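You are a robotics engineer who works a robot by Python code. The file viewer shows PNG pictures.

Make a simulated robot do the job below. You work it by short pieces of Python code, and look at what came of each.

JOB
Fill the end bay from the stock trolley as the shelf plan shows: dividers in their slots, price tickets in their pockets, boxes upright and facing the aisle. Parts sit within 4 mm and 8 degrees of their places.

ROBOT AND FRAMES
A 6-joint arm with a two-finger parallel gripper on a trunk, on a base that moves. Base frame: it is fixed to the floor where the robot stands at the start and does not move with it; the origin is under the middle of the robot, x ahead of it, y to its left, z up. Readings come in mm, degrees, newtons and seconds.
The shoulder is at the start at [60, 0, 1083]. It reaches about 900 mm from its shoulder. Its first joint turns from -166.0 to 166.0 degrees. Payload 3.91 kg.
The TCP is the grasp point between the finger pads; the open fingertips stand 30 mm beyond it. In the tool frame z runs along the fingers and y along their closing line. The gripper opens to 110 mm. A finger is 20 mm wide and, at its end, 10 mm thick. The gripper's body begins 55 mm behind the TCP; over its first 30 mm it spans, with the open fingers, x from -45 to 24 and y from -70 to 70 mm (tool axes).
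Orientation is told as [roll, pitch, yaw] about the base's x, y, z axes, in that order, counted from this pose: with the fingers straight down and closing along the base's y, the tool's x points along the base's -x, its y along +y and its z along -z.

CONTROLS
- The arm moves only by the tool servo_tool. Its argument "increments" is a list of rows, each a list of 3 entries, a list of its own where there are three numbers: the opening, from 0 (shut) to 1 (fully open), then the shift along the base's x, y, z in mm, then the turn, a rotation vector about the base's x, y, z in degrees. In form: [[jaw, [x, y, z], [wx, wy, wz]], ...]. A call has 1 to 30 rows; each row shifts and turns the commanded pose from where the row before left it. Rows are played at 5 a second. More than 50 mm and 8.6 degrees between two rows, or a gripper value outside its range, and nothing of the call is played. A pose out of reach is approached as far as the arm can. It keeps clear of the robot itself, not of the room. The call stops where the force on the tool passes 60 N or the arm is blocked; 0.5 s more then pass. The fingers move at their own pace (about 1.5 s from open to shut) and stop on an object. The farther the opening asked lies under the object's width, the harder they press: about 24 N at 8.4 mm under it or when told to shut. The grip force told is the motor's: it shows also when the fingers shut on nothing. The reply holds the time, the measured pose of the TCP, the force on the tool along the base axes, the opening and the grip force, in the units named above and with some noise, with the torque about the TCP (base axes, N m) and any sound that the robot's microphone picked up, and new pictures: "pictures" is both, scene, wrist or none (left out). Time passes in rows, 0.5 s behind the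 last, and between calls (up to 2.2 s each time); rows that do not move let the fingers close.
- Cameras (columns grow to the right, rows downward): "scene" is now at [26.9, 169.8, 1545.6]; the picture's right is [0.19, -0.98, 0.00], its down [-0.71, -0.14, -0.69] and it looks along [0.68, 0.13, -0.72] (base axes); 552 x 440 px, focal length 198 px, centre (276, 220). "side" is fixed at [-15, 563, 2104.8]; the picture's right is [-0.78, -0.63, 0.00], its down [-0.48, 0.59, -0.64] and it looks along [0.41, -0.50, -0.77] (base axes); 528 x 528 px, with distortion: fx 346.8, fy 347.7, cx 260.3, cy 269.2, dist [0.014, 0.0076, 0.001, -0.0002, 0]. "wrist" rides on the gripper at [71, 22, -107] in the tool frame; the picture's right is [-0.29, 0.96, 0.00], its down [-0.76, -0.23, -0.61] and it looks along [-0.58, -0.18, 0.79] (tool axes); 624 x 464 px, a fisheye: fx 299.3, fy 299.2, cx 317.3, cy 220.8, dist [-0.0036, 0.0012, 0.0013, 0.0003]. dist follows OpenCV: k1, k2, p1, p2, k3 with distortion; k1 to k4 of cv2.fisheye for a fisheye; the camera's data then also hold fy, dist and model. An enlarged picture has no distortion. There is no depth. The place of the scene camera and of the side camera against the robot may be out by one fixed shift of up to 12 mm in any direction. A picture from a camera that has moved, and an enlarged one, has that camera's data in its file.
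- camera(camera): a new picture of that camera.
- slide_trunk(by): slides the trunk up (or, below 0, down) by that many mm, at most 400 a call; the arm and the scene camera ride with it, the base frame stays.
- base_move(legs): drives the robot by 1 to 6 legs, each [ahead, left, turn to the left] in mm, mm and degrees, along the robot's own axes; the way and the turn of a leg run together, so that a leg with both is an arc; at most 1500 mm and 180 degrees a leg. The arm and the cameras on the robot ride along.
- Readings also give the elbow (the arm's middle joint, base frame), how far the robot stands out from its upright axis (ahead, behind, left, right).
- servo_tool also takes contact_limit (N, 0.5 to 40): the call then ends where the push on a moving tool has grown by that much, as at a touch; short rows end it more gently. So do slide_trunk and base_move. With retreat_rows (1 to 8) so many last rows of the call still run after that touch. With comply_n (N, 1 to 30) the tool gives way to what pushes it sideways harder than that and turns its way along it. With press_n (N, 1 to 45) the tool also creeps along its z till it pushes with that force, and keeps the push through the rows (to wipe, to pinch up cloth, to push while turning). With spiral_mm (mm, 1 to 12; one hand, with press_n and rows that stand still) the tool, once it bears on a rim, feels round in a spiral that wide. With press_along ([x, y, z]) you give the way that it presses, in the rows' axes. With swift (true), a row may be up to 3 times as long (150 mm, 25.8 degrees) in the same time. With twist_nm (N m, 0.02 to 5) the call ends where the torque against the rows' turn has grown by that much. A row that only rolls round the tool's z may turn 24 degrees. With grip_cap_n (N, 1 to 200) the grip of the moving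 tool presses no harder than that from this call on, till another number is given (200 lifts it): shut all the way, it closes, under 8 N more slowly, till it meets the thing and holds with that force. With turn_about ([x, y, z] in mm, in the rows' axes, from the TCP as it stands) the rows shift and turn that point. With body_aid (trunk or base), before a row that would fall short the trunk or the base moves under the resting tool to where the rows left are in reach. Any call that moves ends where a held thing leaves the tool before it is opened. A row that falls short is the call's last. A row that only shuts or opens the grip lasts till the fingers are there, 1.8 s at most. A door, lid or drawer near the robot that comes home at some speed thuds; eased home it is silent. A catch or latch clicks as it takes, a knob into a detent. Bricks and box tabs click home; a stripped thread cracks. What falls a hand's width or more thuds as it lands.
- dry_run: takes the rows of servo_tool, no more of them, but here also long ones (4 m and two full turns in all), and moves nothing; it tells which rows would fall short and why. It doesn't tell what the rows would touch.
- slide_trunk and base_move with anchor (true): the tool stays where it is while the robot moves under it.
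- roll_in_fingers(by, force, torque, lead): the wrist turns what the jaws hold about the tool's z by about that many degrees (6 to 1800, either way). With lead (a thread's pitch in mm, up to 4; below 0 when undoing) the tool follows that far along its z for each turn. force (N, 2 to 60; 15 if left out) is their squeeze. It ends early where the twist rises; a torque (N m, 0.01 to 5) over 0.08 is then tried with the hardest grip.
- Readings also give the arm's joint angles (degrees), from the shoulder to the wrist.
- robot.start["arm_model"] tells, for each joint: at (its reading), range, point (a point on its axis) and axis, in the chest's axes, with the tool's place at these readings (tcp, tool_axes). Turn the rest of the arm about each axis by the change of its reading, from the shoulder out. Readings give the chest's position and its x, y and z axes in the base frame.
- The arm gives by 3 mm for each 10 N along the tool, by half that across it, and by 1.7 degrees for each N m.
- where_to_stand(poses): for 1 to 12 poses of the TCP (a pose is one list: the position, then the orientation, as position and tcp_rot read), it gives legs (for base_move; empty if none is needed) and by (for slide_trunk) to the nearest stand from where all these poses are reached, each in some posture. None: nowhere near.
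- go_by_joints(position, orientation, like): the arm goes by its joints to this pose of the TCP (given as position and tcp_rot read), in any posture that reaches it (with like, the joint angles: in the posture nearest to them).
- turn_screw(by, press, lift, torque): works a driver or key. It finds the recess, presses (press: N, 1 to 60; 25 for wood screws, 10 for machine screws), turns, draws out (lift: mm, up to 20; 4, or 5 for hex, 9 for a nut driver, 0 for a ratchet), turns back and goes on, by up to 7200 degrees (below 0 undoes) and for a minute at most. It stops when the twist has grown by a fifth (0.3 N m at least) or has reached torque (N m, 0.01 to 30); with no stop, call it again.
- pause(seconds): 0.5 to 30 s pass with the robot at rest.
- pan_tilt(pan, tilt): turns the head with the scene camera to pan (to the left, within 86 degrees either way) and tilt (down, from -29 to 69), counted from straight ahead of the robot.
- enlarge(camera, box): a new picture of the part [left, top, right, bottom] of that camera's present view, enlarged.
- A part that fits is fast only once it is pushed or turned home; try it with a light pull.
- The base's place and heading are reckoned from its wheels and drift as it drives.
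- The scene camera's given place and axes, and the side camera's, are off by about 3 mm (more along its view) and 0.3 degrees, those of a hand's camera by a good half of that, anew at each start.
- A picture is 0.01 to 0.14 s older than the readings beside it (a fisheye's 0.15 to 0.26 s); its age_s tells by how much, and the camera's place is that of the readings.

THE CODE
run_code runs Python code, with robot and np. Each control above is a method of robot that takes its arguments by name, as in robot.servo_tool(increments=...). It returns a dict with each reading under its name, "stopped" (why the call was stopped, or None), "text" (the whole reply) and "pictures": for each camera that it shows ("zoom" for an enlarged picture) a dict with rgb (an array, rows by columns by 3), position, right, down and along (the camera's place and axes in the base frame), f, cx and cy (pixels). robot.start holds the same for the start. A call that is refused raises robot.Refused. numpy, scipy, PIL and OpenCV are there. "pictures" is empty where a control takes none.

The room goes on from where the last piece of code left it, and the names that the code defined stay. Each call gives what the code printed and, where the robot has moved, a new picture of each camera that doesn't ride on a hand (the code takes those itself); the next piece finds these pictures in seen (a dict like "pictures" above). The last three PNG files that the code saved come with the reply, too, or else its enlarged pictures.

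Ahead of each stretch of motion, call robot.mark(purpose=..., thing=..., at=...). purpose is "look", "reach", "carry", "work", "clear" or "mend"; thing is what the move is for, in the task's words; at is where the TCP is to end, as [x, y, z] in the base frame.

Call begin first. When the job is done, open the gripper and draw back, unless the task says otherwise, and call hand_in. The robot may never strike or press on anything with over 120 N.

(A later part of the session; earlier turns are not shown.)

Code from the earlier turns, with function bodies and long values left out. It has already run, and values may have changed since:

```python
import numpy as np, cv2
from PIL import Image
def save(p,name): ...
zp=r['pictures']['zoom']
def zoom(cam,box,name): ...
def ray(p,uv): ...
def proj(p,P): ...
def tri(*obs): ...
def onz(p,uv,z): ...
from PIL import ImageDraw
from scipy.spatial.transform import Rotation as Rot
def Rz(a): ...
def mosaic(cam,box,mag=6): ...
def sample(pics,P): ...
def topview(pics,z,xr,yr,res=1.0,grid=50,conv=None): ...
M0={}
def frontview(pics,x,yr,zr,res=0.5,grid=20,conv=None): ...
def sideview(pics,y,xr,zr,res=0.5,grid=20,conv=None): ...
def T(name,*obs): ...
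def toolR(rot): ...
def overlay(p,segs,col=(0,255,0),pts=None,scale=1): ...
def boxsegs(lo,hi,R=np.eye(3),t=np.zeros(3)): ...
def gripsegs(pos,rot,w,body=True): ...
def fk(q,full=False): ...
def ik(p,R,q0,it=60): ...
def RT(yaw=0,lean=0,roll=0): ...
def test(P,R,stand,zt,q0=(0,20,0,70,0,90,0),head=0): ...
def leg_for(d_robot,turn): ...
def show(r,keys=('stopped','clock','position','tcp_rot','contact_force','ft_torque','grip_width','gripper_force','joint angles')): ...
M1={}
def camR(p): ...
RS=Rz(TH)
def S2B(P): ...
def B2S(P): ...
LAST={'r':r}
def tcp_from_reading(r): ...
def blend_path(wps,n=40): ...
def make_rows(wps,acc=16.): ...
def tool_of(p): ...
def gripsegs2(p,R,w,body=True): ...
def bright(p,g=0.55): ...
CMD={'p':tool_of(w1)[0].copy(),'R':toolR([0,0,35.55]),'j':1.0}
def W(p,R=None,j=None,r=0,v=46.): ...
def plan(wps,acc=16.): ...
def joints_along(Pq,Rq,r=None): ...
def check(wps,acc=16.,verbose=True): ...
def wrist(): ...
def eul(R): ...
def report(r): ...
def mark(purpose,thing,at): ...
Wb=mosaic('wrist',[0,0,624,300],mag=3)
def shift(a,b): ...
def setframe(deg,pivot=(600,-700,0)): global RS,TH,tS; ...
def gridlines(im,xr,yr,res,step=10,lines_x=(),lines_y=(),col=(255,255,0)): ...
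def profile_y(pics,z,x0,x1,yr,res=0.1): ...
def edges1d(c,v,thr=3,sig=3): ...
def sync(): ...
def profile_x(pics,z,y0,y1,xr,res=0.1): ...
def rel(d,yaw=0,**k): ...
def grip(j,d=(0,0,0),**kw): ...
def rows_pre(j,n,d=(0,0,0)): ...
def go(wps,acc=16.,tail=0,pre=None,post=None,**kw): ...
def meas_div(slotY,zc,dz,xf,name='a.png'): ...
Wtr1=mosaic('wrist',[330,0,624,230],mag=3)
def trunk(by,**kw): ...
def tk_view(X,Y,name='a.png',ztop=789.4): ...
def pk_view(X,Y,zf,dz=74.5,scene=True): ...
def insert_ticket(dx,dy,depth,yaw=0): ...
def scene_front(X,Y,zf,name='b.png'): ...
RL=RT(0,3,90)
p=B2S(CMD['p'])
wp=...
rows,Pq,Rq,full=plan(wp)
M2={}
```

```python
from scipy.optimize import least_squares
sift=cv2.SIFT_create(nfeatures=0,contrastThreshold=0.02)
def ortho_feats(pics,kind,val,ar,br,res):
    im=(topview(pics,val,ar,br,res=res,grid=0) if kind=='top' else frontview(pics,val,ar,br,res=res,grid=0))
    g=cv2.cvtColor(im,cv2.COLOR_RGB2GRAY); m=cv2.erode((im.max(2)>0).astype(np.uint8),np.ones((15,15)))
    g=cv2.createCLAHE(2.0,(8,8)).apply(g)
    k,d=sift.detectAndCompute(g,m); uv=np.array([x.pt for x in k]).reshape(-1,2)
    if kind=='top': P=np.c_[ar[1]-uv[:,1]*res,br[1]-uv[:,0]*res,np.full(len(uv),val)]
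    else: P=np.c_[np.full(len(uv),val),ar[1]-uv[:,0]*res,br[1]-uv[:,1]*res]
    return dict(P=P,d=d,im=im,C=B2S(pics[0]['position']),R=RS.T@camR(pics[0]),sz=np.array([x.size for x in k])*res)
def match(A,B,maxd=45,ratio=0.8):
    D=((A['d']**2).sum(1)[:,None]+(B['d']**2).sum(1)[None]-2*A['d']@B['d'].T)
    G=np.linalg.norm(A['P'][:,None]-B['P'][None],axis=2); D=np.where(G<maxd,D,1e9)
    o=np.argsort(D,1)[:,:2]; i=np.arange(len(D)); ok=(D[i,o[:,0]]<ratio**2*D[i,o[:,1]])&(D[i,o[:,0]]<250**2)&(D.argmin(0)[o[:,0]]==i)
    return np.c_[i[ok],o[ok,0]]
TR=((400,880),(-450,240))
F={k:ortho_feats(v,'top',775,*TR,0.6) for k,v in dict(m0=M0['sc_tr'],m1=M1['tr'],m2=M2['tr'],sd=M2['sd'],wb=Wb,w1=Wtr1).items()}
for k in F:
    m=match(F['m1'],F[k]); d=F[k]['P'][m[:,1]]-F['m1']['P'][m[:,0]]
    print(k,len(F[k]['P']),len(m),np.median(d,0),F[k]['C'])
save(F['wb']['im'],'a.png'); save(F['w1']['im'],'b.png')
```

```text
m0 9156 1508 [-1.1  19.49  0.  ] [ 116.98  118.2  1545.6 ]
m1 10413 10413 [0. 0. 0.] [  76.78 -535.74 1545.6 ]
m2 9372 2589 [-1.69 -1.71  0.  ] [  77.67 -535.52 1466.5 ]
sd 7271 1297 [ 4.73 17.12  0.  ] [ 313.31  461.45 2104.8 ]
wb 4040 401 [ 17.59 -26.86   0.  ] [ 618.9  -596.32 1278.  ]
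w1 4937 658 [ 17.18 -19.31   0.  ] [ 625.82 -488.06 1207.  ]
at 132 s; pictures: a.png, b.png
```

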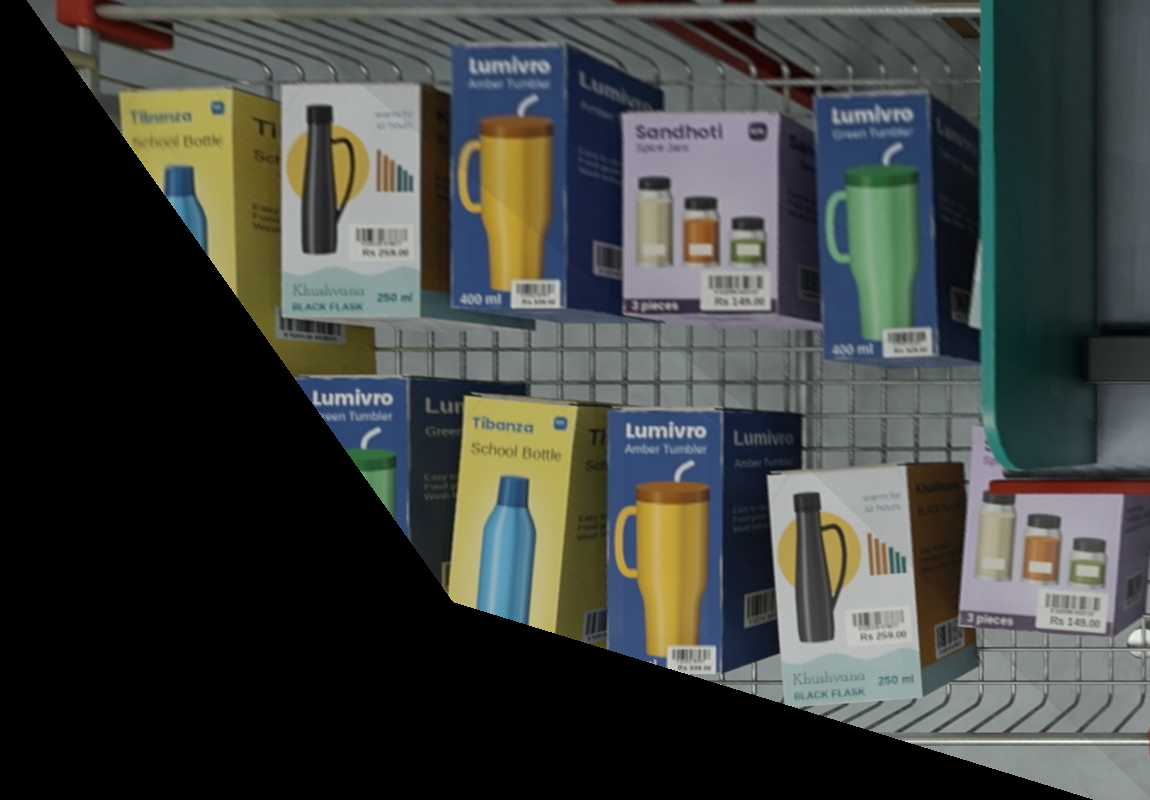

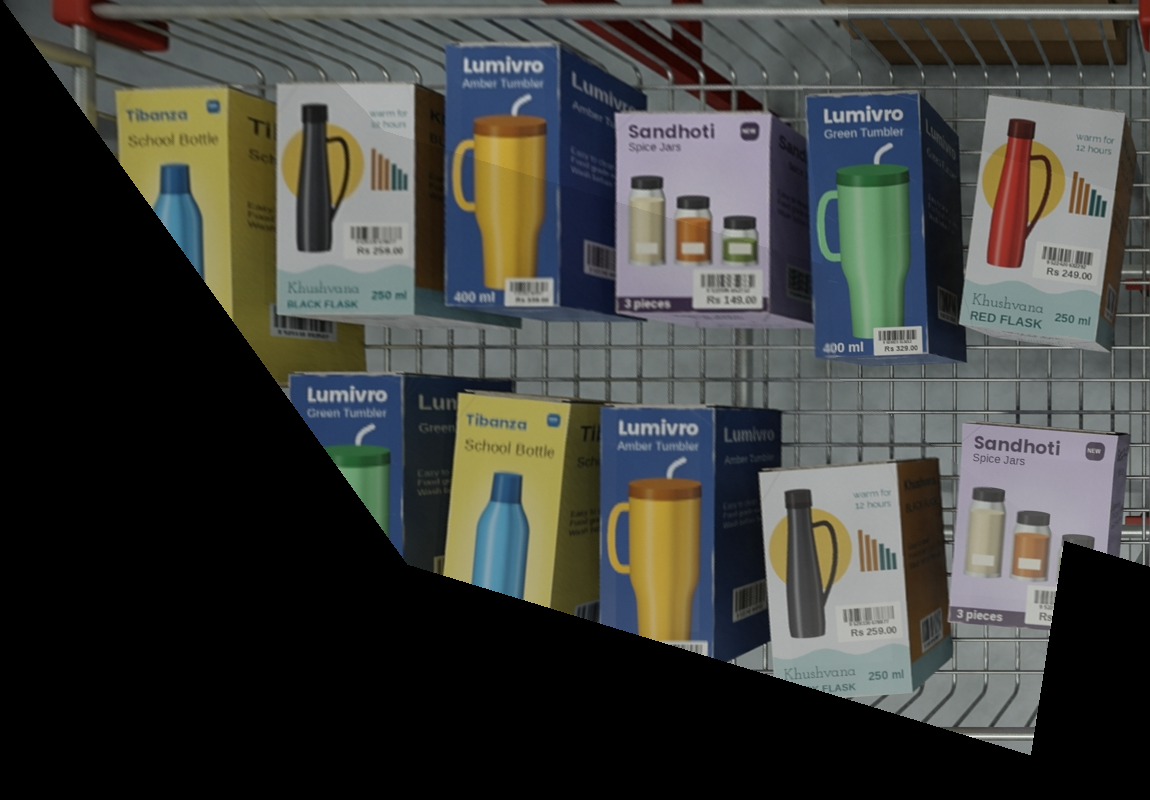

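```python
from matplotlib.path import Path as MPath
```

```text
Traceback (most recent call last):
  File "code61", line 2, in <module>
    from matplotlib.path import Path as MPath
ModuleNotFoundError: No module named 'matplotlib'
at 132 s; pictures: none, as the robot has not moved
```

```python
PX={'B1':[(133,123),(232,121),(239,383),(140,385)],'B2':[(277,118),(399,118),(400,325),(278,325)],'B3':[(428,84),(528,84),(528,318),(428,318)],
'B4':[(580,146),(716,147),(716,324),(581,323)],'B5':[(750,131),(851,129),(859,363),(758,366)],'B6':[(914,132),(1034,148),(1008,352),(887,336)],
'F1':[(125,421),(247,421),(247,627),(124,627)],'F2':[(288,379),(388,378),(390,612),(289,613)],'F3':[(440,396),(539,403),(515,666),(417,657)],
'F4':[(568,408),(669,409),(668,643),(567,642)],'F5':[(711,466),(830,459),(845,664),(723,671)],'F6':[(891,423),(1027,435),(1013,612),(877,600)]}
NAMES=list(PX); POLY={k:np.array([[900-.7*v,300-.7*u] for u,v in c]) for k,c in PX.items()}
def which(P):
    out=np.full(len(P),-1)
    for i,k in enumerate(NAMES):
        c=POLY[k].astype(np.float32)
        out[np.array([cv2.pointPolygonTest(c,(float(x),float(y)),True)>4 for x,y in P[:,:2]])]=i
    return out
ref='m2'; wh=which(F[ref]['P'])
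M2sign={'m2':M2['sign'],'wb':Wb,'w1':Wtr1,'m0':[zp]}
FS={k:ortho_feats(v,'front',893,(-470,-10),(880,1210),0.7) for k,v in M2sign.items()}
OBS=[]
for k in F:
    if k==ref: continue
    m=match(F[ref],F[k]); m=m[wh[m[:,0]]>=0]; OBS.append((k,F[ref]['P'][m[:,0]],F[k]['P'][m[:,1]],wh[m[:,0]])); print(k,len(m))
SOB=[]
for k in ('wb','w1','m0'):
    m=match(FS[ref],FS[k],maxd=60); SOB.append((k,FS[ref]['P'][m[:,0]],FS[k]['P'][m[:,1]])); print('sign',k,len(m),np.median(FS[k]['P'][m[:,1]]-FS[ref]['P'][m[:,0]],0))
# comb points: as seen in m1 -> as measured by the wrist camera
COMB=[]
for zc,xf,ys in ((1060,608.9,(-705.4,-785.3,-905.3,-985.3)),(750,408.8,(-704.3,-784.2,-904.2,-984.2))):
    for y in ys:
        dy=5.2 if zc>1000 else 6.8
        c,v=profile_x(M1['bay'],zc,y+dy+12,y+dy+26,(xf-14,xf+12)); e=edges1d(c,v.mean(1),thr=12,sig=4)
        c2,v2=profile_x(M1['bay'],zc,y+dy-26,y+dy-12,(xf+150,xf+190)); e2=edges1d(c2,v2.mean(1),thr=6,sig=4)
        print(zc,y,e,e2)
```

```text
m0 1190
m1 1549
sd 1077
wb 311
w1 509
sign wb 308 [  0.   -22.36  -1.47]
sign w1 280 [  0.   -21.42  -2.65]
sign m0 757 [ 0.   11.   -0.31]
1060 -705.4 [(617.64, 24), (607.24, -43), (597.43, -40)] [(798.27, -32), (793.37, -7), (790.44, -8), (788.43, 38), (779.13, 9), (777.5, -25), (759.68, -36)]
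1060 -785.3 [(616.89, 14), (606.79, -48), (596.96, -37)] [(797.93, -34), (789.78, -7), (787.92, 41), (778.66, 8), (776.92, -27), (759.44, -16)]
1060 -905.3 [(616.21, 14), (606.09, -49), (596.24, -46)] [(798.54, 7), (797.12, -30), (788.91, -7), (787.03, 35), (777.6, 12), (775.96, -24)]
1060 -985.3 [(615.78, 13), (605.59, -47), (595.85, -33)] [(798.32, 16), (796.63, -36), (791.74, -8), (786.49, 41), (777.02, 9), (775.45, -25)]
750 -704.3 [(413.08, 37), (403.01, -64), (398.11, -29)] [(592.0, 25), (589.78, 10), (588.3, -56), (584.28, -12), (582.67, 61), (573.89, 8), (572.39, -44), (565.31, -12), (563.92, 36)]
750 -784.2 [(412.65, 25), (402.75, -68), (400.7, -14), (397.77, -37)] [(591.68, 26), (589.47, 9), (587.99, -52), (583.95, -13), (582.31, 61), (573.45, 7), (571.98, -41), (565.08, -10), (563.67, 36)]
750 -904.2 [(412.28, 28), (402.33, -67), (400.0, -15), (397.33, -33)] [(591.21, 26), (588.97, 7), (587.47, -49), (583.38, -10), (581.75, 55), (573.01, 8), (571.56, -48), (564.41, -11), (563.11, 33)]
750 -984.2 [(412.04, 30), (402.05, -65), (397.11, -26)] [(590.88, 21), (588.74, 9), (587.27, -62), (583.14, -11), (581.5, 65), (579.96, -6), (572.79, 8), (571.27, -56), (564.21, -8), (562.78, 26)]
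at 132 s; pictures: none, as the robot has not moved
```

```python
Cm1=F['m1']['C']; Rm1=F['m1']['R']
def corr(view,x):
    "returns (centre, rotation about the centre) in shelf axes"
    if view in('m1','m2'): return x[0:3], F[view]['R']@Rot.from_rotvec(np.radians(x[3:6])).as_matrix()@F[view]['R'].T
    if view=='m0': return np.r_[x[6:8],x[2]], Rz(np.radians(x[8]))@F[view]['R']@Rot.from_rotvec(np.radians(x[3:6])).as_matrix()@F[view]['R'].T
    o={'sd':9,'wb':15,'w1':21}[view]; return x[o:o+3],Rot.from_rotvec(np.radians(x[o+3:o+6])).as_matrix()
def hit(view,x,P,n,c):
    d,Rr=corr(view,x); C=F[view]['C']; D=(P-C)@Rr.T; O=C+d
    t=(c-O@n)/(D@n); return O+D*t[:,None]
ez=np.array([0,0,1.])
CX=[];CY=[]
for zc,xt,obs in ((1060,614.05,(612.4,611.85,611.15,610.7)),(1060,781.5,(783,782.4,781.5,781)),(750,413.95,(408.05,407.7,407.3,407.05)),(750,581.3,(577.5,577.1,576.65,576.4))):
    for y,o in zip((-705,-785,-905,-985),obs): CX.append((o,y+(25 if xt in(614.05,413.95) else -14),zc,xt))
CX=np.array(CX); CY=np.array([(611.9,-780,1060,-785.3),(611.2,-900.9,1060,-905.3),(407.7,-777.4,750,-784.3),(407.3,-898,750,-904.3)])
def resid(x):
    zb=x[27:39]; out=[]
    for k,A,B,w in OBS:
        a=hit(ref,x,A,ez,zb[w]); b=hit(k,x,B,ez,zb[w]); out.append(((a-b)[:,:2]/0.5*min(1,np.sqrt(150/len(A)))).ravel())
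    n=np.array([1,x[40]/100,0]);
    for k,A,B in SOB:
        a=hit(ref,x,A,n,x[39]); b=hit(k,x,B,n,x[39]); out.append(((a-b)[:,1:]/0.6*min(1,np.sqrt(100/len(A)))).ravel())
    out.append((hit('m1',x,CX[:,:3],ez,CX[:,2])[:,0]-CX[:,3])/0.5); out.append((hit('m1',x,CY[:,:3],ez,CY[:,2])[:,1]-CY[:,3])/0.3)
    out.append(x[15:18]/1.);out.append(x[21:24]/1.);out.append(x[18:21]/.2);out.append(x[24:27]/.2); out.append(x[:3]/10); out.append(x[3:6]/.4)
    return np.concatenate(out)
x0=np.r_[np.zeros(27),np.full(12,765.),893,0]
sol=least_squares(resid,x0,loss='soft_l1',f_scale=3); sol=least_squares(resid,sol.x,loss='cauchy',f_scale=1); xb=sol.x
print('scene',xb[:6],'m0',xb[6:9],'side',xb[9:15],'wb',xb[15:21],'w1',xb[21:27]); print(dict(zip(NAMES,xb[27:39].round(1))),xb[39:])
zb=xb[27:39]
for k,A,B,w in OBS: print(k,np.median(np.linalg.norm(hit(ref,xb,A,ez,zb[w])-hit(k,xb,B,ez,zb[w]),axis=1)))
print((hit('m1',xb,CX[:,:3],ez,CX[:,2])[:,0]-CX[:,3]),(hit('m1',xb,CY[:,:3],ez,CY[:,2])[:,1]-CY[:,3]))
```

```text
scene [ 8.82 -8.23 -6.84 -0.06  0.04 -0.17] m0 [12.25 -8.19 -0.44] side [ 9.55 -7.98 -9.51  0.05 -0.23 -0.25] wb [ 0.83  0.73  0.63  0.23 -0.03 -0.06] w1 [ 0.45  0.28  1.44  0.13 -0.    0.05]
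{'B1': np.float64(747.6), 'B2': np.float64(747.5), 'B3': np.float64(747.3), 'B4': np.float64(747.4), 'B5': np.float64(747.1), 'B6': np.float64(747.1), 'F1': np.float64(747.4), 'F2': np.float64(747.1), 'F3': np.float64(747.1), 'F4': np.float64(746.8), 'F5': np.float64(746.8), 'F6': np.float64(746.8)} [908.18  -0.04]
m0 0.30162945151410436
m1 0.2208100573586315
sd 0.33375454816881894
wb 0.48857126847826754
w1 0.34231864713985594
[-0.42 -0.59 -0.72 -0.79  0.36  0.21 -0.   -0.04 -0.07 -0.19 -0.24 -0.26  0.65  0.53  0.49  0.52] [ 0.    0.5  -0.95 -0.71]
at 132 s; pictures: none, as the robot has not moved
```

```python
SC_D=RS@xb[0:3]; SC_R=Rot.from_rotvec(np.radians(xb[3:6])).as_matrix()
def withpose(p,C,R):
    q=dict(p); q['position']=np.array(C); q['right'],q['down'],q['along']=R.T; return q
def fixsc(pics): return [withpose(p,np.array(p['position'])+SC_D,camR(p)@SC_R) for p in pics]
# a fixed picture set expressed in shelf coordinates, so it survives base moves
def toS(pics,view=None):
    out=[]
    for p in pics:
        C=B2S(p['position']); R=RS.T@camR(p)
        if view: d,Rr=corr(view,xb); C=C+d; R=Rr@R
        out.append(withpose(p,C,R))
    return out
ident=lambda P:np.array(P,float)
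REF={'m2':toS(M2['tr'],'m2'),'m1':toS(M1['tr'],'m1'),'m0':toS(M0['sc_tr'],'m0'),'sd':toS(M2['sd'],'sd'),'sign':toS(M2['sign'],'m2'),'head':toS(M2['head'],'m2'),'bay':toS(M1['bay'],'m1')}
SD_POSE=(REF['sd'][0]['position'],camR(REF['sd'][0]))
ZT=747.2
def edge_fit(pics,A,B,z,search=4,conv=ident):
    "fit a line to the strongest colour edge near A-B; returns point, direction"
    A=np.array(A);B=np.array(B); t=(B-A)/np.linalg.norm(B-A); n=np.array([-t[1],t[0]])
    s=np.linspace(.08,.92,24); o=np.arange(-search,search+.01,.2)
    P=A[None,None]+s[:,None,None]*(B-A)+o[None,:,None]*n; P=np.concatenate([P,np.full(P.shape[:2]+(1,),z)],2)
    im=sample(pics,conv(P)).astype(float)
    from scipy.ndimage import gaussian_filter1d as gf
    g=np.linalg.norm(gf(gf(im,2.0,axis=1,order=1),0.7,axis=0),axis=2)
    best=None
    for a in np.arange(-search+1,search-1,.1):
        for b in np.arange(-2,2.01,.2):
            idx=(a+b*(s-.5)+search)/.2; v=np.mean([np.interp(i,np.arange(len(o)),g[k]) for k,i in enumerate(idx)])
            if best is None or v>best[0]: best=(v,a,b)
    v,a,b=best
    return (A+B)/2+a*n, t+n*b/np.linalg.norm(B-A), v
BOX={}
for k in NAMES:
    P=np.c_[POLY[k],np.full(4,775.)]; c=hit('m2',xb,P,ez,np.full(4,ZT))[:,:2]
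    E=[edge_fit(REF['m2'],c[i],c[(i+1)%4],ZT,search=3) for i in range(4)]
    ang=np.mean([np.degrees(np.arctan2(-E[1][1][1],-E[1][1][0])),np.degrees(np.arctan2(E[3][1][1],E[3][1][0]))])
    u=np.array([np.cos(np.radians(ang)),np.sin(np.radians(ang))]); v=np.array([-u[1],u[0]])
    H=(E[0][0]-E[2][0])@u; Wd_=(E[3][0]-E[1][0])@v
    cen=u*((E[0][0]+E[2][0])@u/2)+v*((E[1][0]+E[3][0])@v/2)
    BOX[k]=dict(c=cen,yaw=ang,W=Wd_,H=H); print(k,cen,round(ang,1),'W',round(Wd_,1),'H',round(H,1))
im=Image.fromarray(topview(REF['m0'],ZT,(400,900),(-460,260),res=0.6,conv=ident)); d=ImageDraw.Draw(im)
def corners(b):
    R=Rz(np.radians(b['yaw']))[:2,:2]; return b['c']+np.array([[1,1],[1,-1],[-1,-1],[-1,1]])*[b['H']/2,b['W']/2]@R.T
for k,b in BOX.items():
    q=corners(b); d.polygon([((260-y)/.6,(900-x)/.6) for x,y in q],outline=(255,0,255))
im.save('a.png')
def endview(pics,b,res=0.25):
    R=Rz(np.radians(b['yaw'])); zs=np.arange(760,660,-res); ys=np.arange(60,-60,-res); Zg,Y=np.meshgrid(zs,ys,indexing='ij')
    P=np.stack([np.full_like(Y,-b['H']/2),Y,Zg],-1)@R.T+np.r_[b['c'],0]
    im=Image.fromarray(sample(pics,P)); d=ImageDraw.Draw(im)
    for z in range(660,760,10): d.line([(0,(760-z)/res),(10,(760-z)/res)],fill=(255,0,255)); d.text((12,(760-z)/res-5),str(z),fill=(255,0,255))
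    return np.array(im)
save(np.vstack([np.hstack([endview(REF['m2'],BOX[k]) for k in ('B3','B4','B6')]),np.hstack([endview(REF['m0'],BOX[k]) for k in ('B2','B4','B5')])]),'b.png')
```

```text
B1 [748.19 180.39] 1.6 W 70.3 H 188.1
B2 [770.92  71.18] -0.0 W 88.5 H 148.8
B3 [786.34 -29.62] 0.1 W 73.6 H 169.2
B4 [ 762.14 -152.1 ] -0.1 W 98.5 H 127.9
B5 [ 754.19 -263.96] 2.0 W 73.5 H 168.8
B6 [ 758.34 -376.31] -7.4 W 88.3 H 148.5
F1 [553.28 180.34] -0.3 W 88.3 H 148.6
F2 [574.35  70.52] 0.1 W 73.6 H 169.0
F3 [550.01 -29.21] -5.3 W 70.4 H 189.0
F4 [ 553.4  -129.39] -0.2 W 73.4 H 169.5
F5 [ 524.81 -244.26] 4.2 W 88.3 H 149.0
F6 [ 559.56 -370.26] -4.6 W 98.3 H 128.5
at 132 s; pictures: a.png, b.png
```

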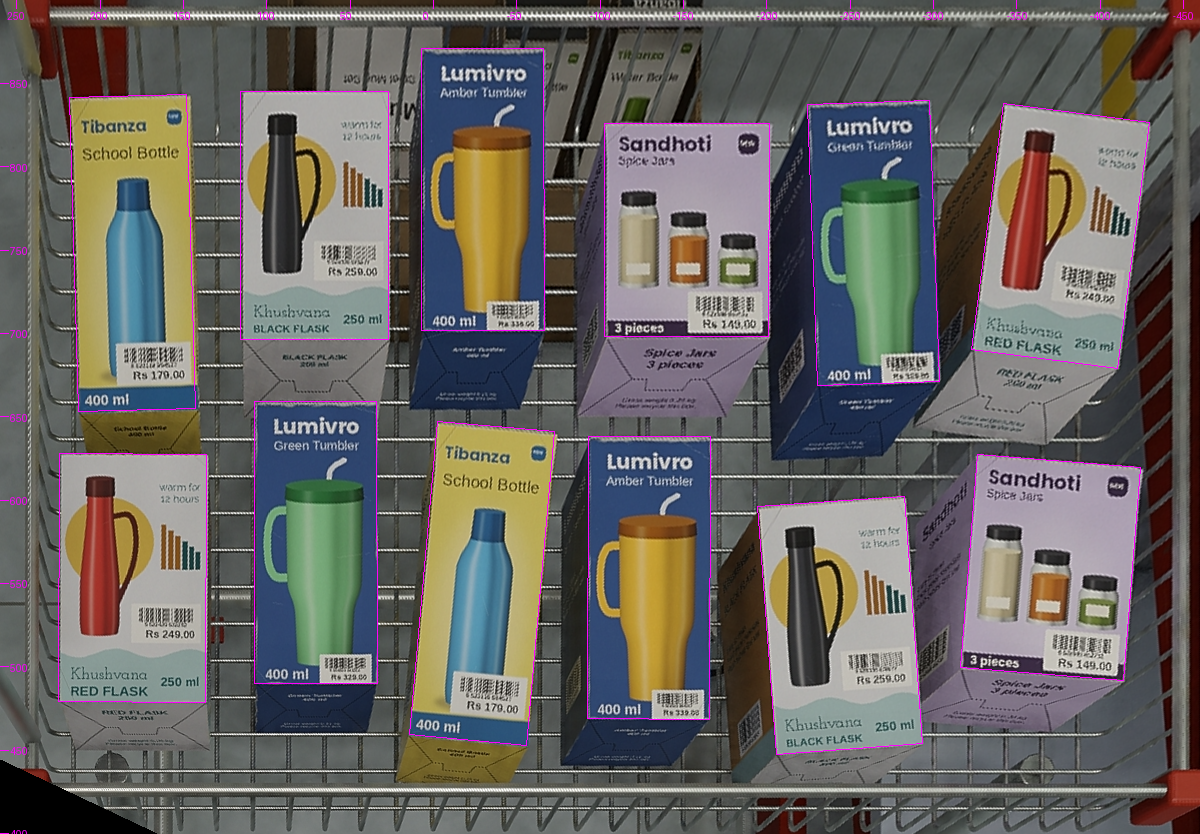

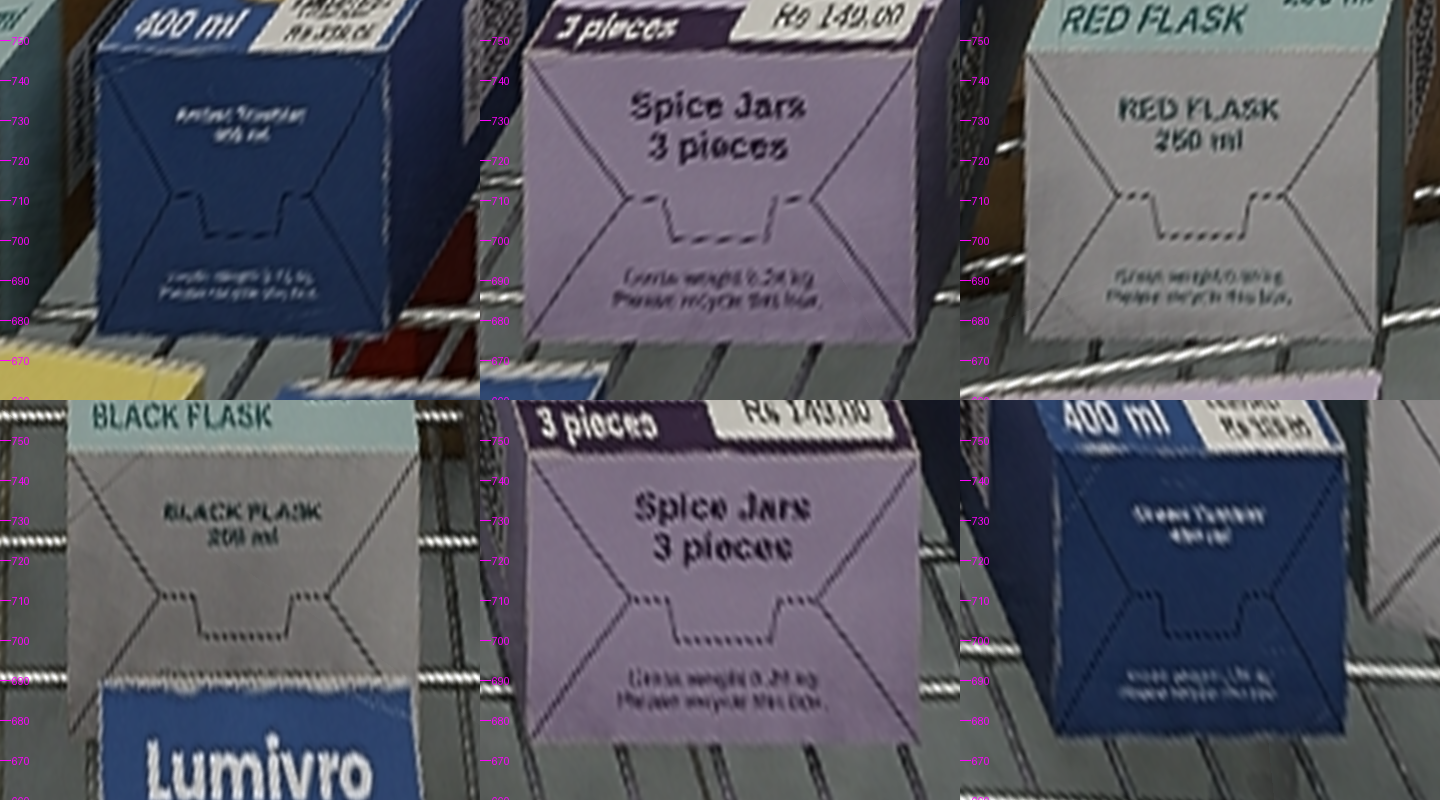

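```python
a=np.hstack([topview(REF[k],ZT,(400,920),(190,330),res=0.5,conv=ident,grid=20) for k in ('m0','m2','sd')]); save(a,'a.png')
a=np.hstack([topview(REF[k],ZT,(400,920),(-500,-380),res=0.5,conv=ident,grid=20) for k in ('m0','m2','sd')]+[topview(toS(Wtr1,'w1'),ZT,(400,920),(-500,-380),res=0.5,conv=ident,grid=20)]); save(a,'b.png')
def fix0(p,view): return toS([p],view)[0]
F['m0'],F['sd']
for nm,u0,u1 in (('handle near',(80,233),(325,447)),('handle far',(49,43),(70,434))): pass
a=np.hstack([topview(REF[k],910,(400,920),(190,330),res=0.5,conv=ident,grid=20) for k in ('m0','m2','sd')]); save(a,'c.png')
```

```text
at 132 s; pictures: a.png, b.png, c.png
```

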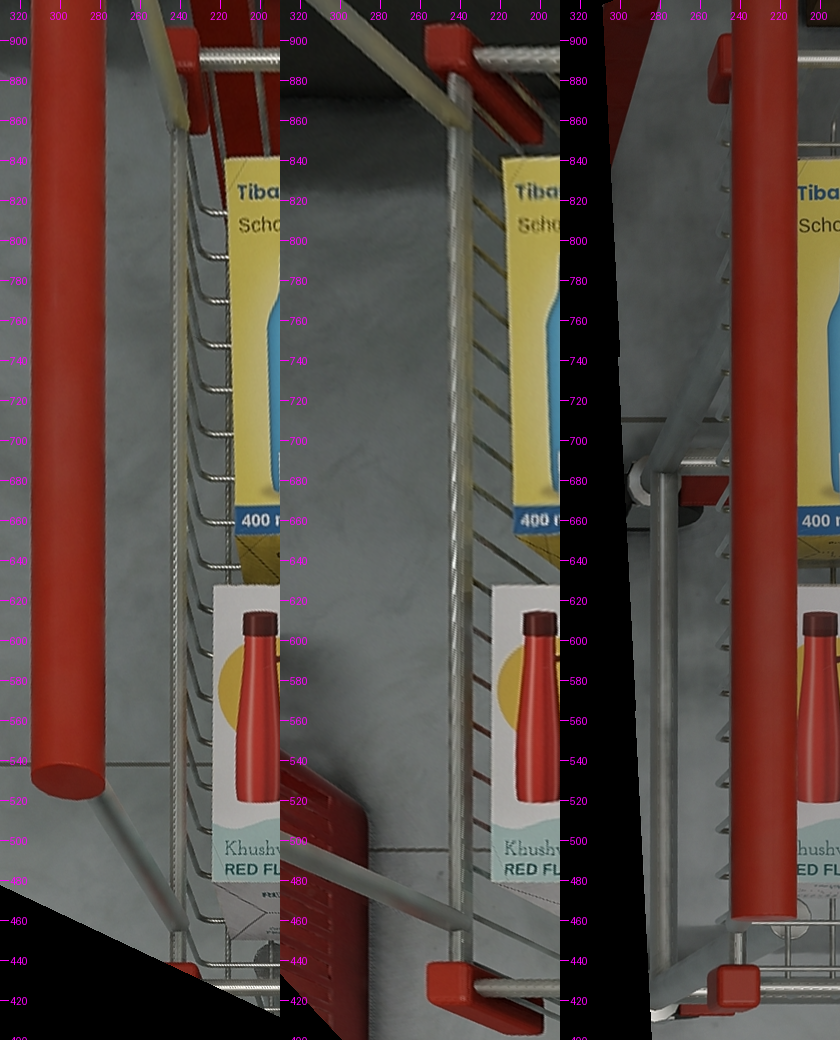

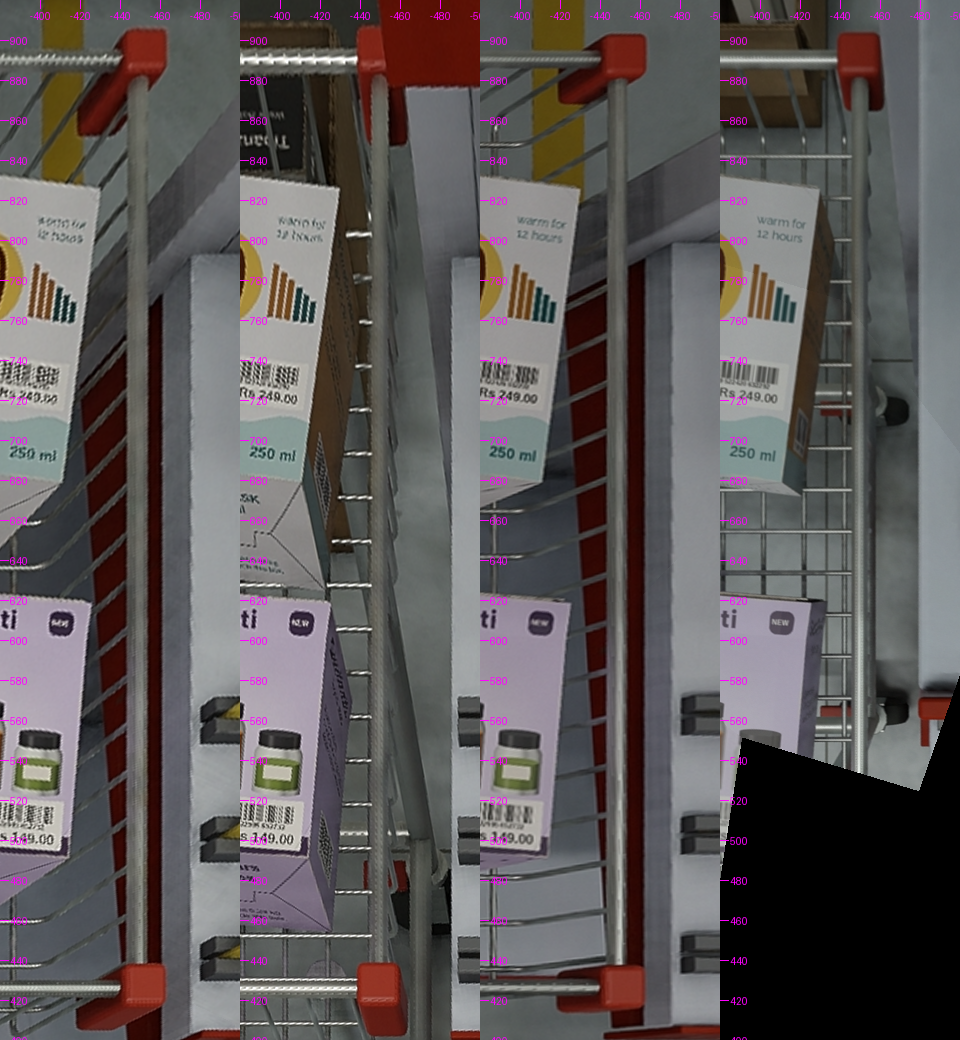

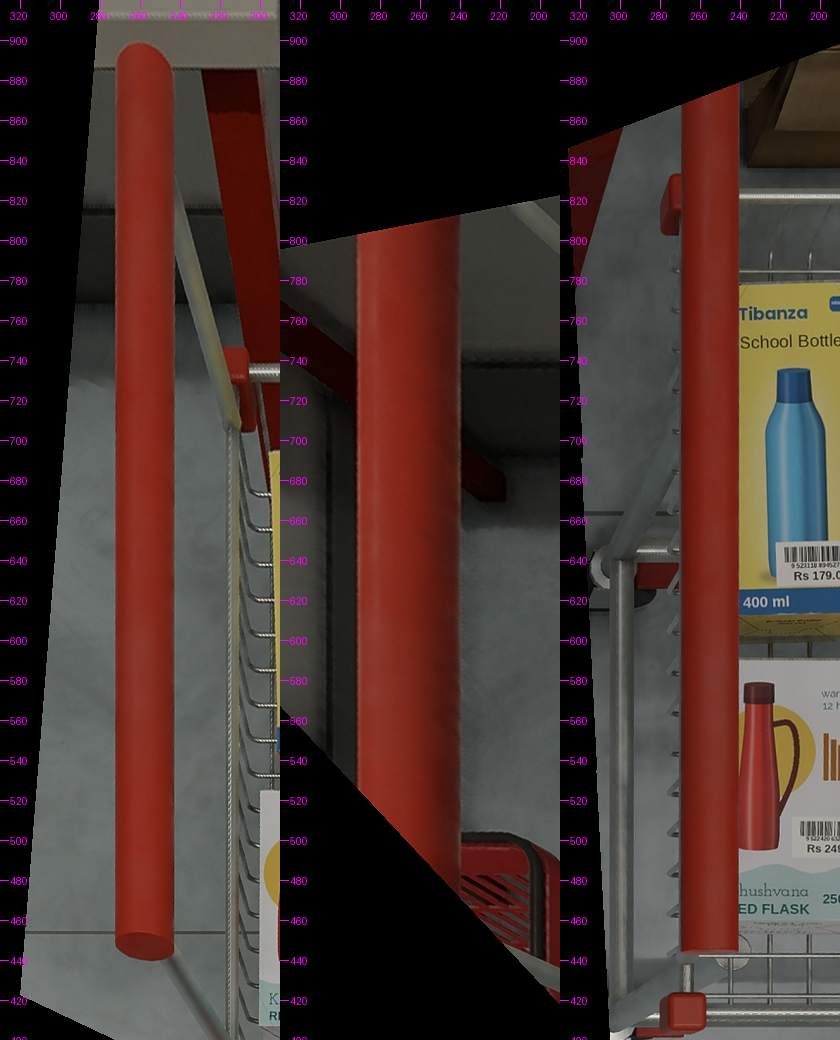

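```python
KIND={'B1':'bottle','F3':'bottle','B2':'black','F5':'black','B3':'amber','F4':'amber','B4':'spice','F6':'spice','B5':'green','F2':'green','B6':'red','F1':'red'}
DIM={'bottle':(70,188),'black':(88,148),'red':(88,148),'amber':(73,168),'green':(73,168),'spice':(98,128)}
LABEL={'bottle':'School Bottle','black':'Black Flask','red':'Red Flask','amber':'Amber Tumbler','green':'Green Tumbler','spice':'Spice Jars'}
LANE={'green':('U',-725.3),'red':('U',-845.3),'amber':('U',-965.3),'spice':('L',-724.5),'bottle':('L',-844.5),'black':('L',-964.5)}
SH={'U':(619.1,1047.8),'L':(419.0,737.8)}   # back edge of the front comb, floor height
DEP=72.
RUP=np.array([[0,0,-1],[0,1,0],[1,0,0.]])
def lying(k): b=BOX[k]; return np.r_[b['c'],ZT],Rz(np.radians(b['yaw']))
def standing(k):
    s,y=LANE[KIND[k]]; xc,zf=SH[s]; return np.array([xc+(78.3 if k[0]=='F' else 3.3),y,zf+DIM[KIND[k]][1]/2]),RUP
HG={'F6':90,'F5':92,'F4':98,'F3':104,'F2':98,'F1':92,'B1':96,'B2':84,'B3':88,'B4':82,'B5':90,'B6':86}
ALPHA={k:(25 if k[0]=='F' else 0) for k in NAMES}
def grasp_in_box(k,depth=None):
    H=DIM[KIND[k]][1]; depth=depth or (24 if ALPHA[k]>10 else 28)
    return np.array([HG[k]-H/2,0,-depth]),RT(0,-ALPHA[k])
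def tool_for(boxpose,g): return boxpose[0]+boxpose[1]@g[0],boxpose[1]@g[1]
STATE={k:lying(k) for k in NAMES}
def aabb(x0,x1,y0,y1,z0,z1): return (np.array([(x0+x1)/2,(y0+y1)/2,(z0+z1)/2]),np.eye(3),np.array([x1-x0,y1-y0,z1-z0])/2)
FIX={'panel':aabb(796,850,-1065,-450,0,1700),'sign':aabb(900,920,-450,-10,880,1210),'handle':aabb(440,900,242,271,900,930),'post1':aabb(449,461,235,262,747,915),'post2':aabb(852,864,235,262,747,915),
'rimL':aabb(420,895,236.5,245,675,751),'rimR':aabb(420,895,-454,-445.5,675,751),'rimF':aabb(422,430,-454,245,675,751),'rimB':aabb(887,895,-454,245,675,751),'cornerR':aabb(414,438,-462,-438,690,760),'cornerL':aabb(414,438,232,257,690,760),
'bracket1':aabb(604,796,-484,-474,975,1050),'bracket2':aabb(680,796,-484,-474,920,1050)}
for s,(xc,zf) in SH.items():
    FIX[s+'board']=aabb(xc-14,796,-1036,-478,zf-30,zf); FIX[s+'fascia']=aabb(xc-23,xc-12,-1036,-478,zf-58,zf+7); FIX[s+'comb']=aabb(xc-11,xc,-1026,-664,zf,zf+12); FIX[s+'bcomb']=aabb(xc+157,xc+172,-1026,-664,zf,zf+12); FIX[s+'lip']=aabb(xc+167,xc+172,-1026,-664,zf,zf+25)
    for i,y in enumerate((-663.5,-785,-905,-1026.5)): FIX[s+'div%d'%i]=aabb(xc-11,xc+170,y-2,y+2,zf,zf+(63 if i in(0,3) else 59))
    for i,y in enumerate((-725,-845,-965)): FIX[s+'tick%d'%i]=aabb(xc-20,xc-15,y-36,y+36,zf-25,zf+32)
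    FIX[s+'rails']=aabb(xc,xc+160,-655,-490,zf,zf+15)
def boxsolid(k,pose): Wd_,H=DIM[KIND[k]]; return (pose[0]-pose[1][:,2]*DEP/2,pose[1],np.array([H,Wd_,DEP])/2)
def sdf(P,s):
    q=np.abs((P-s[0])@s[1])-s[2]; return np.linalg.norm(np.maximum(q,0),axis=1)+np.minimum(q.max(1),0)
def gridpts(lo,hi,step=12):
    ax=[np.linspace(lo[i],hi[i],max(2,int(np.ceil((hi[i]-lo[i])/step))+1)) for i in range(3)]
    G=np.stack(np.meshgrid(*ax,indexing='ij'),-1).reshape(-1,3); return G[((G==np.array(lo))|(G==np.array(hi))).any(1)]
def hand_pts(w):
    out={}
    f=np.vstack([gridpts([-10,w/2,10],[10,w/2+10,30],6),gridpts([-10,w/2,-45],[10,w/2+15,10],7),gridpts([-12,w/2-1,-66],[12,w/2+16,-45],8)])
    out['fingers']=np.vstack([f,f*[1,-1,1]]); out['body']=np.vstack([gridpts([-24,-51,-105],[24,51,-55],9),gridpts([-45,-16,-112],[-24,16,-62],9)])
    out['camera']=gridpts([62,4,-140],[100,40,-100],10); return out
def arm_spheres(q,C,A):
    p,R,pts,axs=fk(q,True); sh,el,wr=pts[1],pts[3],pts[5]
    S=[(sh+(el-sh)*t,62) for t in np.linspace(0,1,8)]+[(el+axs[3]*s,55) for s in(-25,25)]+[(el+(wr-el)*t,58-18*t) for t in np.linspace(0,.9,10)]
    S+=[(wr+axs[5]*s,33) for s in(-18,0,18)]+[(p-R[:,2]*d,39) for d in(125,145,170)]
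    return np.array([A@c+C for c,_ in S]),np.array([r for _,r in S])
def clearance(P,Rm,Q,C,A,w,held=None,g=None,ignore=(),state=None):
    "P,Rm in shelf axes; returns the smallest gaps by (part, obstacle)"
    obs=dict(FIX); obs.update({k:boxsolid(k,v) for k,v in (state or STATE).items() if k!=held}); res={}
    for i,(p,R,q) in enumerate(zip(P,Rm,Q)):
        wi=w[i] if np.ndim(w) else w
        parts={n:(x@R.T+p,0) for n,x in hand_pts(wi).items()}; parts['arm']=arm_spheres(q[:7],C,A)
        if held:
            Rb=R@g[1].T; pb=p-Rb@g[0]; Wd_,H=DIM[KIND[held]]; parts['box']=(gridpts([-H/2,-Wd_/2,-DEP],[H/2,Wd_/2,0],7)@Rb.T+pb,0)
        for n,(X,r) in parts.items():
            for o,s in obs.items():
                if (n,o) in ignore or o in ignore: continue
                d=(sdf(X,s)-r).min()
                if d<res.get((n,o),(1e9,))[0]: res[(n,o)]=(round(float(d),1),i)
    return sorted(res.items(),key=lambda t:t[1][0])
def ik_multi(p,R,C,A=np.eye(3)):
    best=None; pl=A.T@(p-C); w=pl-(A.T@R)[:,2]*205; j1=-np.degrees(np.arctan2(w[1],w[0]-60))
    for j5,j7 in((0,0),(-70,70),(70,-70),(-70,0),(70,0)):
        q,e=ik(pl,A.T@R,(j1,50,0,60,j5,70,j7))
        if e<1 and q[5]>0 and q[3]>12 and (best is None or abs(q[4])<abs(best[4])): best=q
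    return best
for k,yb in (('F6',-490),('F5',-490),('F4',-490),('F3',-330),('F2',-320),('B4',-330),('B5',-330),('B6',-400),('F1',(-200,-400)),('B3',(-200,-420)),('B2',(-120,-380)),('B1',(-60,-260))):
    yb=yb if isinstance(yb,tuple) else (yb,yb); g=grasp_in_box(k)
    p,R=tool_for(lying(k),g); q1=ik_multi(p,R,np.array([90,yb[0],1004.]))
    p2,R2=tool_for(standing(k),g); q2=ik_multi(p2+[0,0,45 if k[0]=='F' else 20],R2,np.array([90,yb[1],1004.]))
    print(k,p.round(0),None if q1 is None else q1.round(0),p2.round(0),None if q2 is None else q2.round(0))
```

```text
F6 [ 585. -372.  723.] [-12.  67.   0.  69.   7.  68.  12.] [ 521. -724.  828.] [  52.   43.    0.  119.  120.   55. -164.]
F5 [ 543. -243.  723.] [-28.  68.   0.  67.  11.  68.  18.] [ 521. -964.  830.] [  69.   58.    0.   77.   86.   58. -129.]
F4 [ 567. -129.  723.] [-36.  78.   0.  44.  15.  79.  30.] [ 721. -965. 1146.] [ 51.  54.   0.  25.  53.  61. -60.]
F3 [560. -30. 723.] [-30.  72.   0.  58.  15.  72.  28.] [ 521. -844.  842.] [  70.   61.    0.   68.   81.   60. -122.]
F2 [588.  71. 723.] [-37.  84.   0.  30.  15.  87.  33.] [ 721. -725. 1146.] [ 46.  42.   0.  45.  56.  53. -66.]
B4 [ 780. -152.  719.] [-16.  82.   0.  30.  -0.  67.  16.] [ 450. -724.  820.] [  76.   68.    0.   93.  103.   86. -162.]
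B5 [ 760. -264.  719.] [-6. 75.  0. 47. -0. 58.  4.] [ 650. -725. 1138.] [  53.   37.    0.   76.  106.   56. -117.]
B6 [ 770. -378.  719.] [-2. 76.  0. 44. -0. 60.  9.] [ 650. -845. 1134.] [  56.   43.    0.   66.  102.   58. -112.]
F1 [571. 180. 723.] [-37.  80.   0.  38.  15.  82.  32.] [ 721. -845. 1140.] [ 49.  48.   0.  36.  55.  57. -64.]
B3 [790. -30. 719.] [-15.  84.   0.  27.  -0.  69.  15.] [ 650. -965. 1136.] [ 62.  57.   0.  40.  94.  62. -98.]
B2 [781.  71. 719.] [-17.  83.   0.  28.  -0.  68.  17.] [ 450. -964.  822.] [  81.   82.    0.   48.   96.   83. -131.]
B1 [750. 180. 719.] [-22.  81.   0.  34.  -0.  65.  20.] [ 450. -844.  834.] [  81.   81.    0.   49.   96.   83. -130.]
at 132 s; pictures: none, as the robot has not moved
```

```python
def chestS(r=None):
    r=r or LAST['r']; return B2S(r['chest position']),RS.T@np.array(r['chest axes']).T
def sim(wps,held=None,g=None,ignore=(),acc=16.,w=None,n=6,dry=True):
    rows,Pq,Rq,full=plan(wps,acc); Q=joints_along(Pq,Rq); C,A=chestS()
    print(len(rows),'rows; q end',Q[-1].round(0),'\n  min',Q.min(0).round(0),'max',Q.max(0).round(0),'step',np.abs(np.diff(Q[:,:7],axis=0)).max(0).round(0))
    if w is None: w=np.array([CMD['j']]+[x[0] for x in rows])*110
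    print('  gaps',clearance(B2S(Pq),RS.T@Rq.as_matrix(),Q,C,A,w,held,g,ignore)[:n])
    if dry:
        if len(rows)>30:
            k=len(rows)-30; m=[]
            for i in range(k): 
                a,b=rows[2*i],rows[2*i+1]; m.append([b[0],list(np.add(a[1],b[1])),list((Rot.from_rotvec(b[2],degrees=True)*Rot.from_rotvec(a[2],degrees=True)).as_rotvec(degrees=True))])
            rows=[[x[0],[float(y) for y in x[1]],[float(y) for y in x[2]]] for x in m]+rows[2*k:]
        print('  ',robot.dry_run(increments=rows)['text'])
    return Q
def drive(X,Y):
    "drive the base to this place in the shelf frame, square to the shelf"
    C,A=chestS(); d=A.T@np.array([X-C[0],Y-C[1],0]); A0=np.array(LAST['r']['chest axes']).T; C0=np.array(LAST['r']['chest position'])
    turn=-np.degrees(np.arctan2(A[1,0],A[0,0])); turn=turn if abs(turn)>1.0 else 0.
    r=robot.base_move(legs=[leg_for(d,turn)]); LAST['r']=r
    if r['stopped']: print('!!',r['text'])
    CMD['p'],CMD['R']=tool_of(wrist()); return r
mark('clear','Spice Jars ticket',(399,-725,850))
r=grip(0.15)
mark('reach','Black Flask box',(543,-243,723))
p=B2S(CMD['p'])
wp=[W((p[0],p[1],850),RT(90),r=22,v=28),W((440,-590,880),RT(4,-5),j=0.95)]
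sim(wp); r=go(wp)
r=drive(90,-490); report(r); print(chestS())
```

```text
t 132.7 cmd [ 398.7 -724.8  786.5] cam-based [ 399.13 -724.94  786.39] [-0.25  0.09 89.86] read [ 397.97 -725.87  785.9 ] F(S) [ 0.44 -0.07 -0.2 ] T [ 0.03 -0.03  0.01] grip 17.1 0.2 chest z 1004.2 {'mean force': [0.22, 0.22, 0.4]}
16 rows; q end [-19.  28.   0. 106.   2.  51.  13.   0.] 
  min [-19.  24.   0. 106.  -1.  22. -94.   0.] max [  4.  37.   0. 122.   2.  51.  13.   0.] step [ 2.  5.  0.  2.  1.  6. 10.]
  gaps [(('fingers', 'Ltick0'), (2.9, 0)), (('fingers', 'Lcomb'), (6.7, 0)), (('fingers', 'Lfascia'), (11.7, 0)), (('fingers', 'Lboard'), (18.7, 0)), (('fingers', 'Ldiv0'), (38.4, 10)), (('fingers', 'Ldiv1'), (48.2, 0))]
   every row is in reach
t 136.4 cmd [ 440. -590.  880.] cam-based [ 439.1  -589.61  879.86] [-0.27  4.97  4.2 ] read [ 440.55 -588.23  878.5 ] F(S) [-0.1  0.2 -0.5] T [-0.02 -0.02 -0.03] grip 104.9 0.0 chest z 1004.3 {}
t 138.3 cmd [ 479.98 -374.17  880.39] cam-based [ 479.98 -374.17  880.39] [-0.3   5.05  4.12] read [ 480.19 -375.43  880.1 ] F(S) [ 0.   0.  -0.4] T [-0.    0.01 -0.02] grip 104.9 0.1 chest z 1003.1 {}
(array([  88.85, -489.32, 1003.1 ]), array([[ 1.  ,  0.01,  0.  ],
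       [-0.01,  1.  ,  0.  ],
       [-0.  , -0.  ,  1.  ]]))
at 138 s; pictures: scene, side
```

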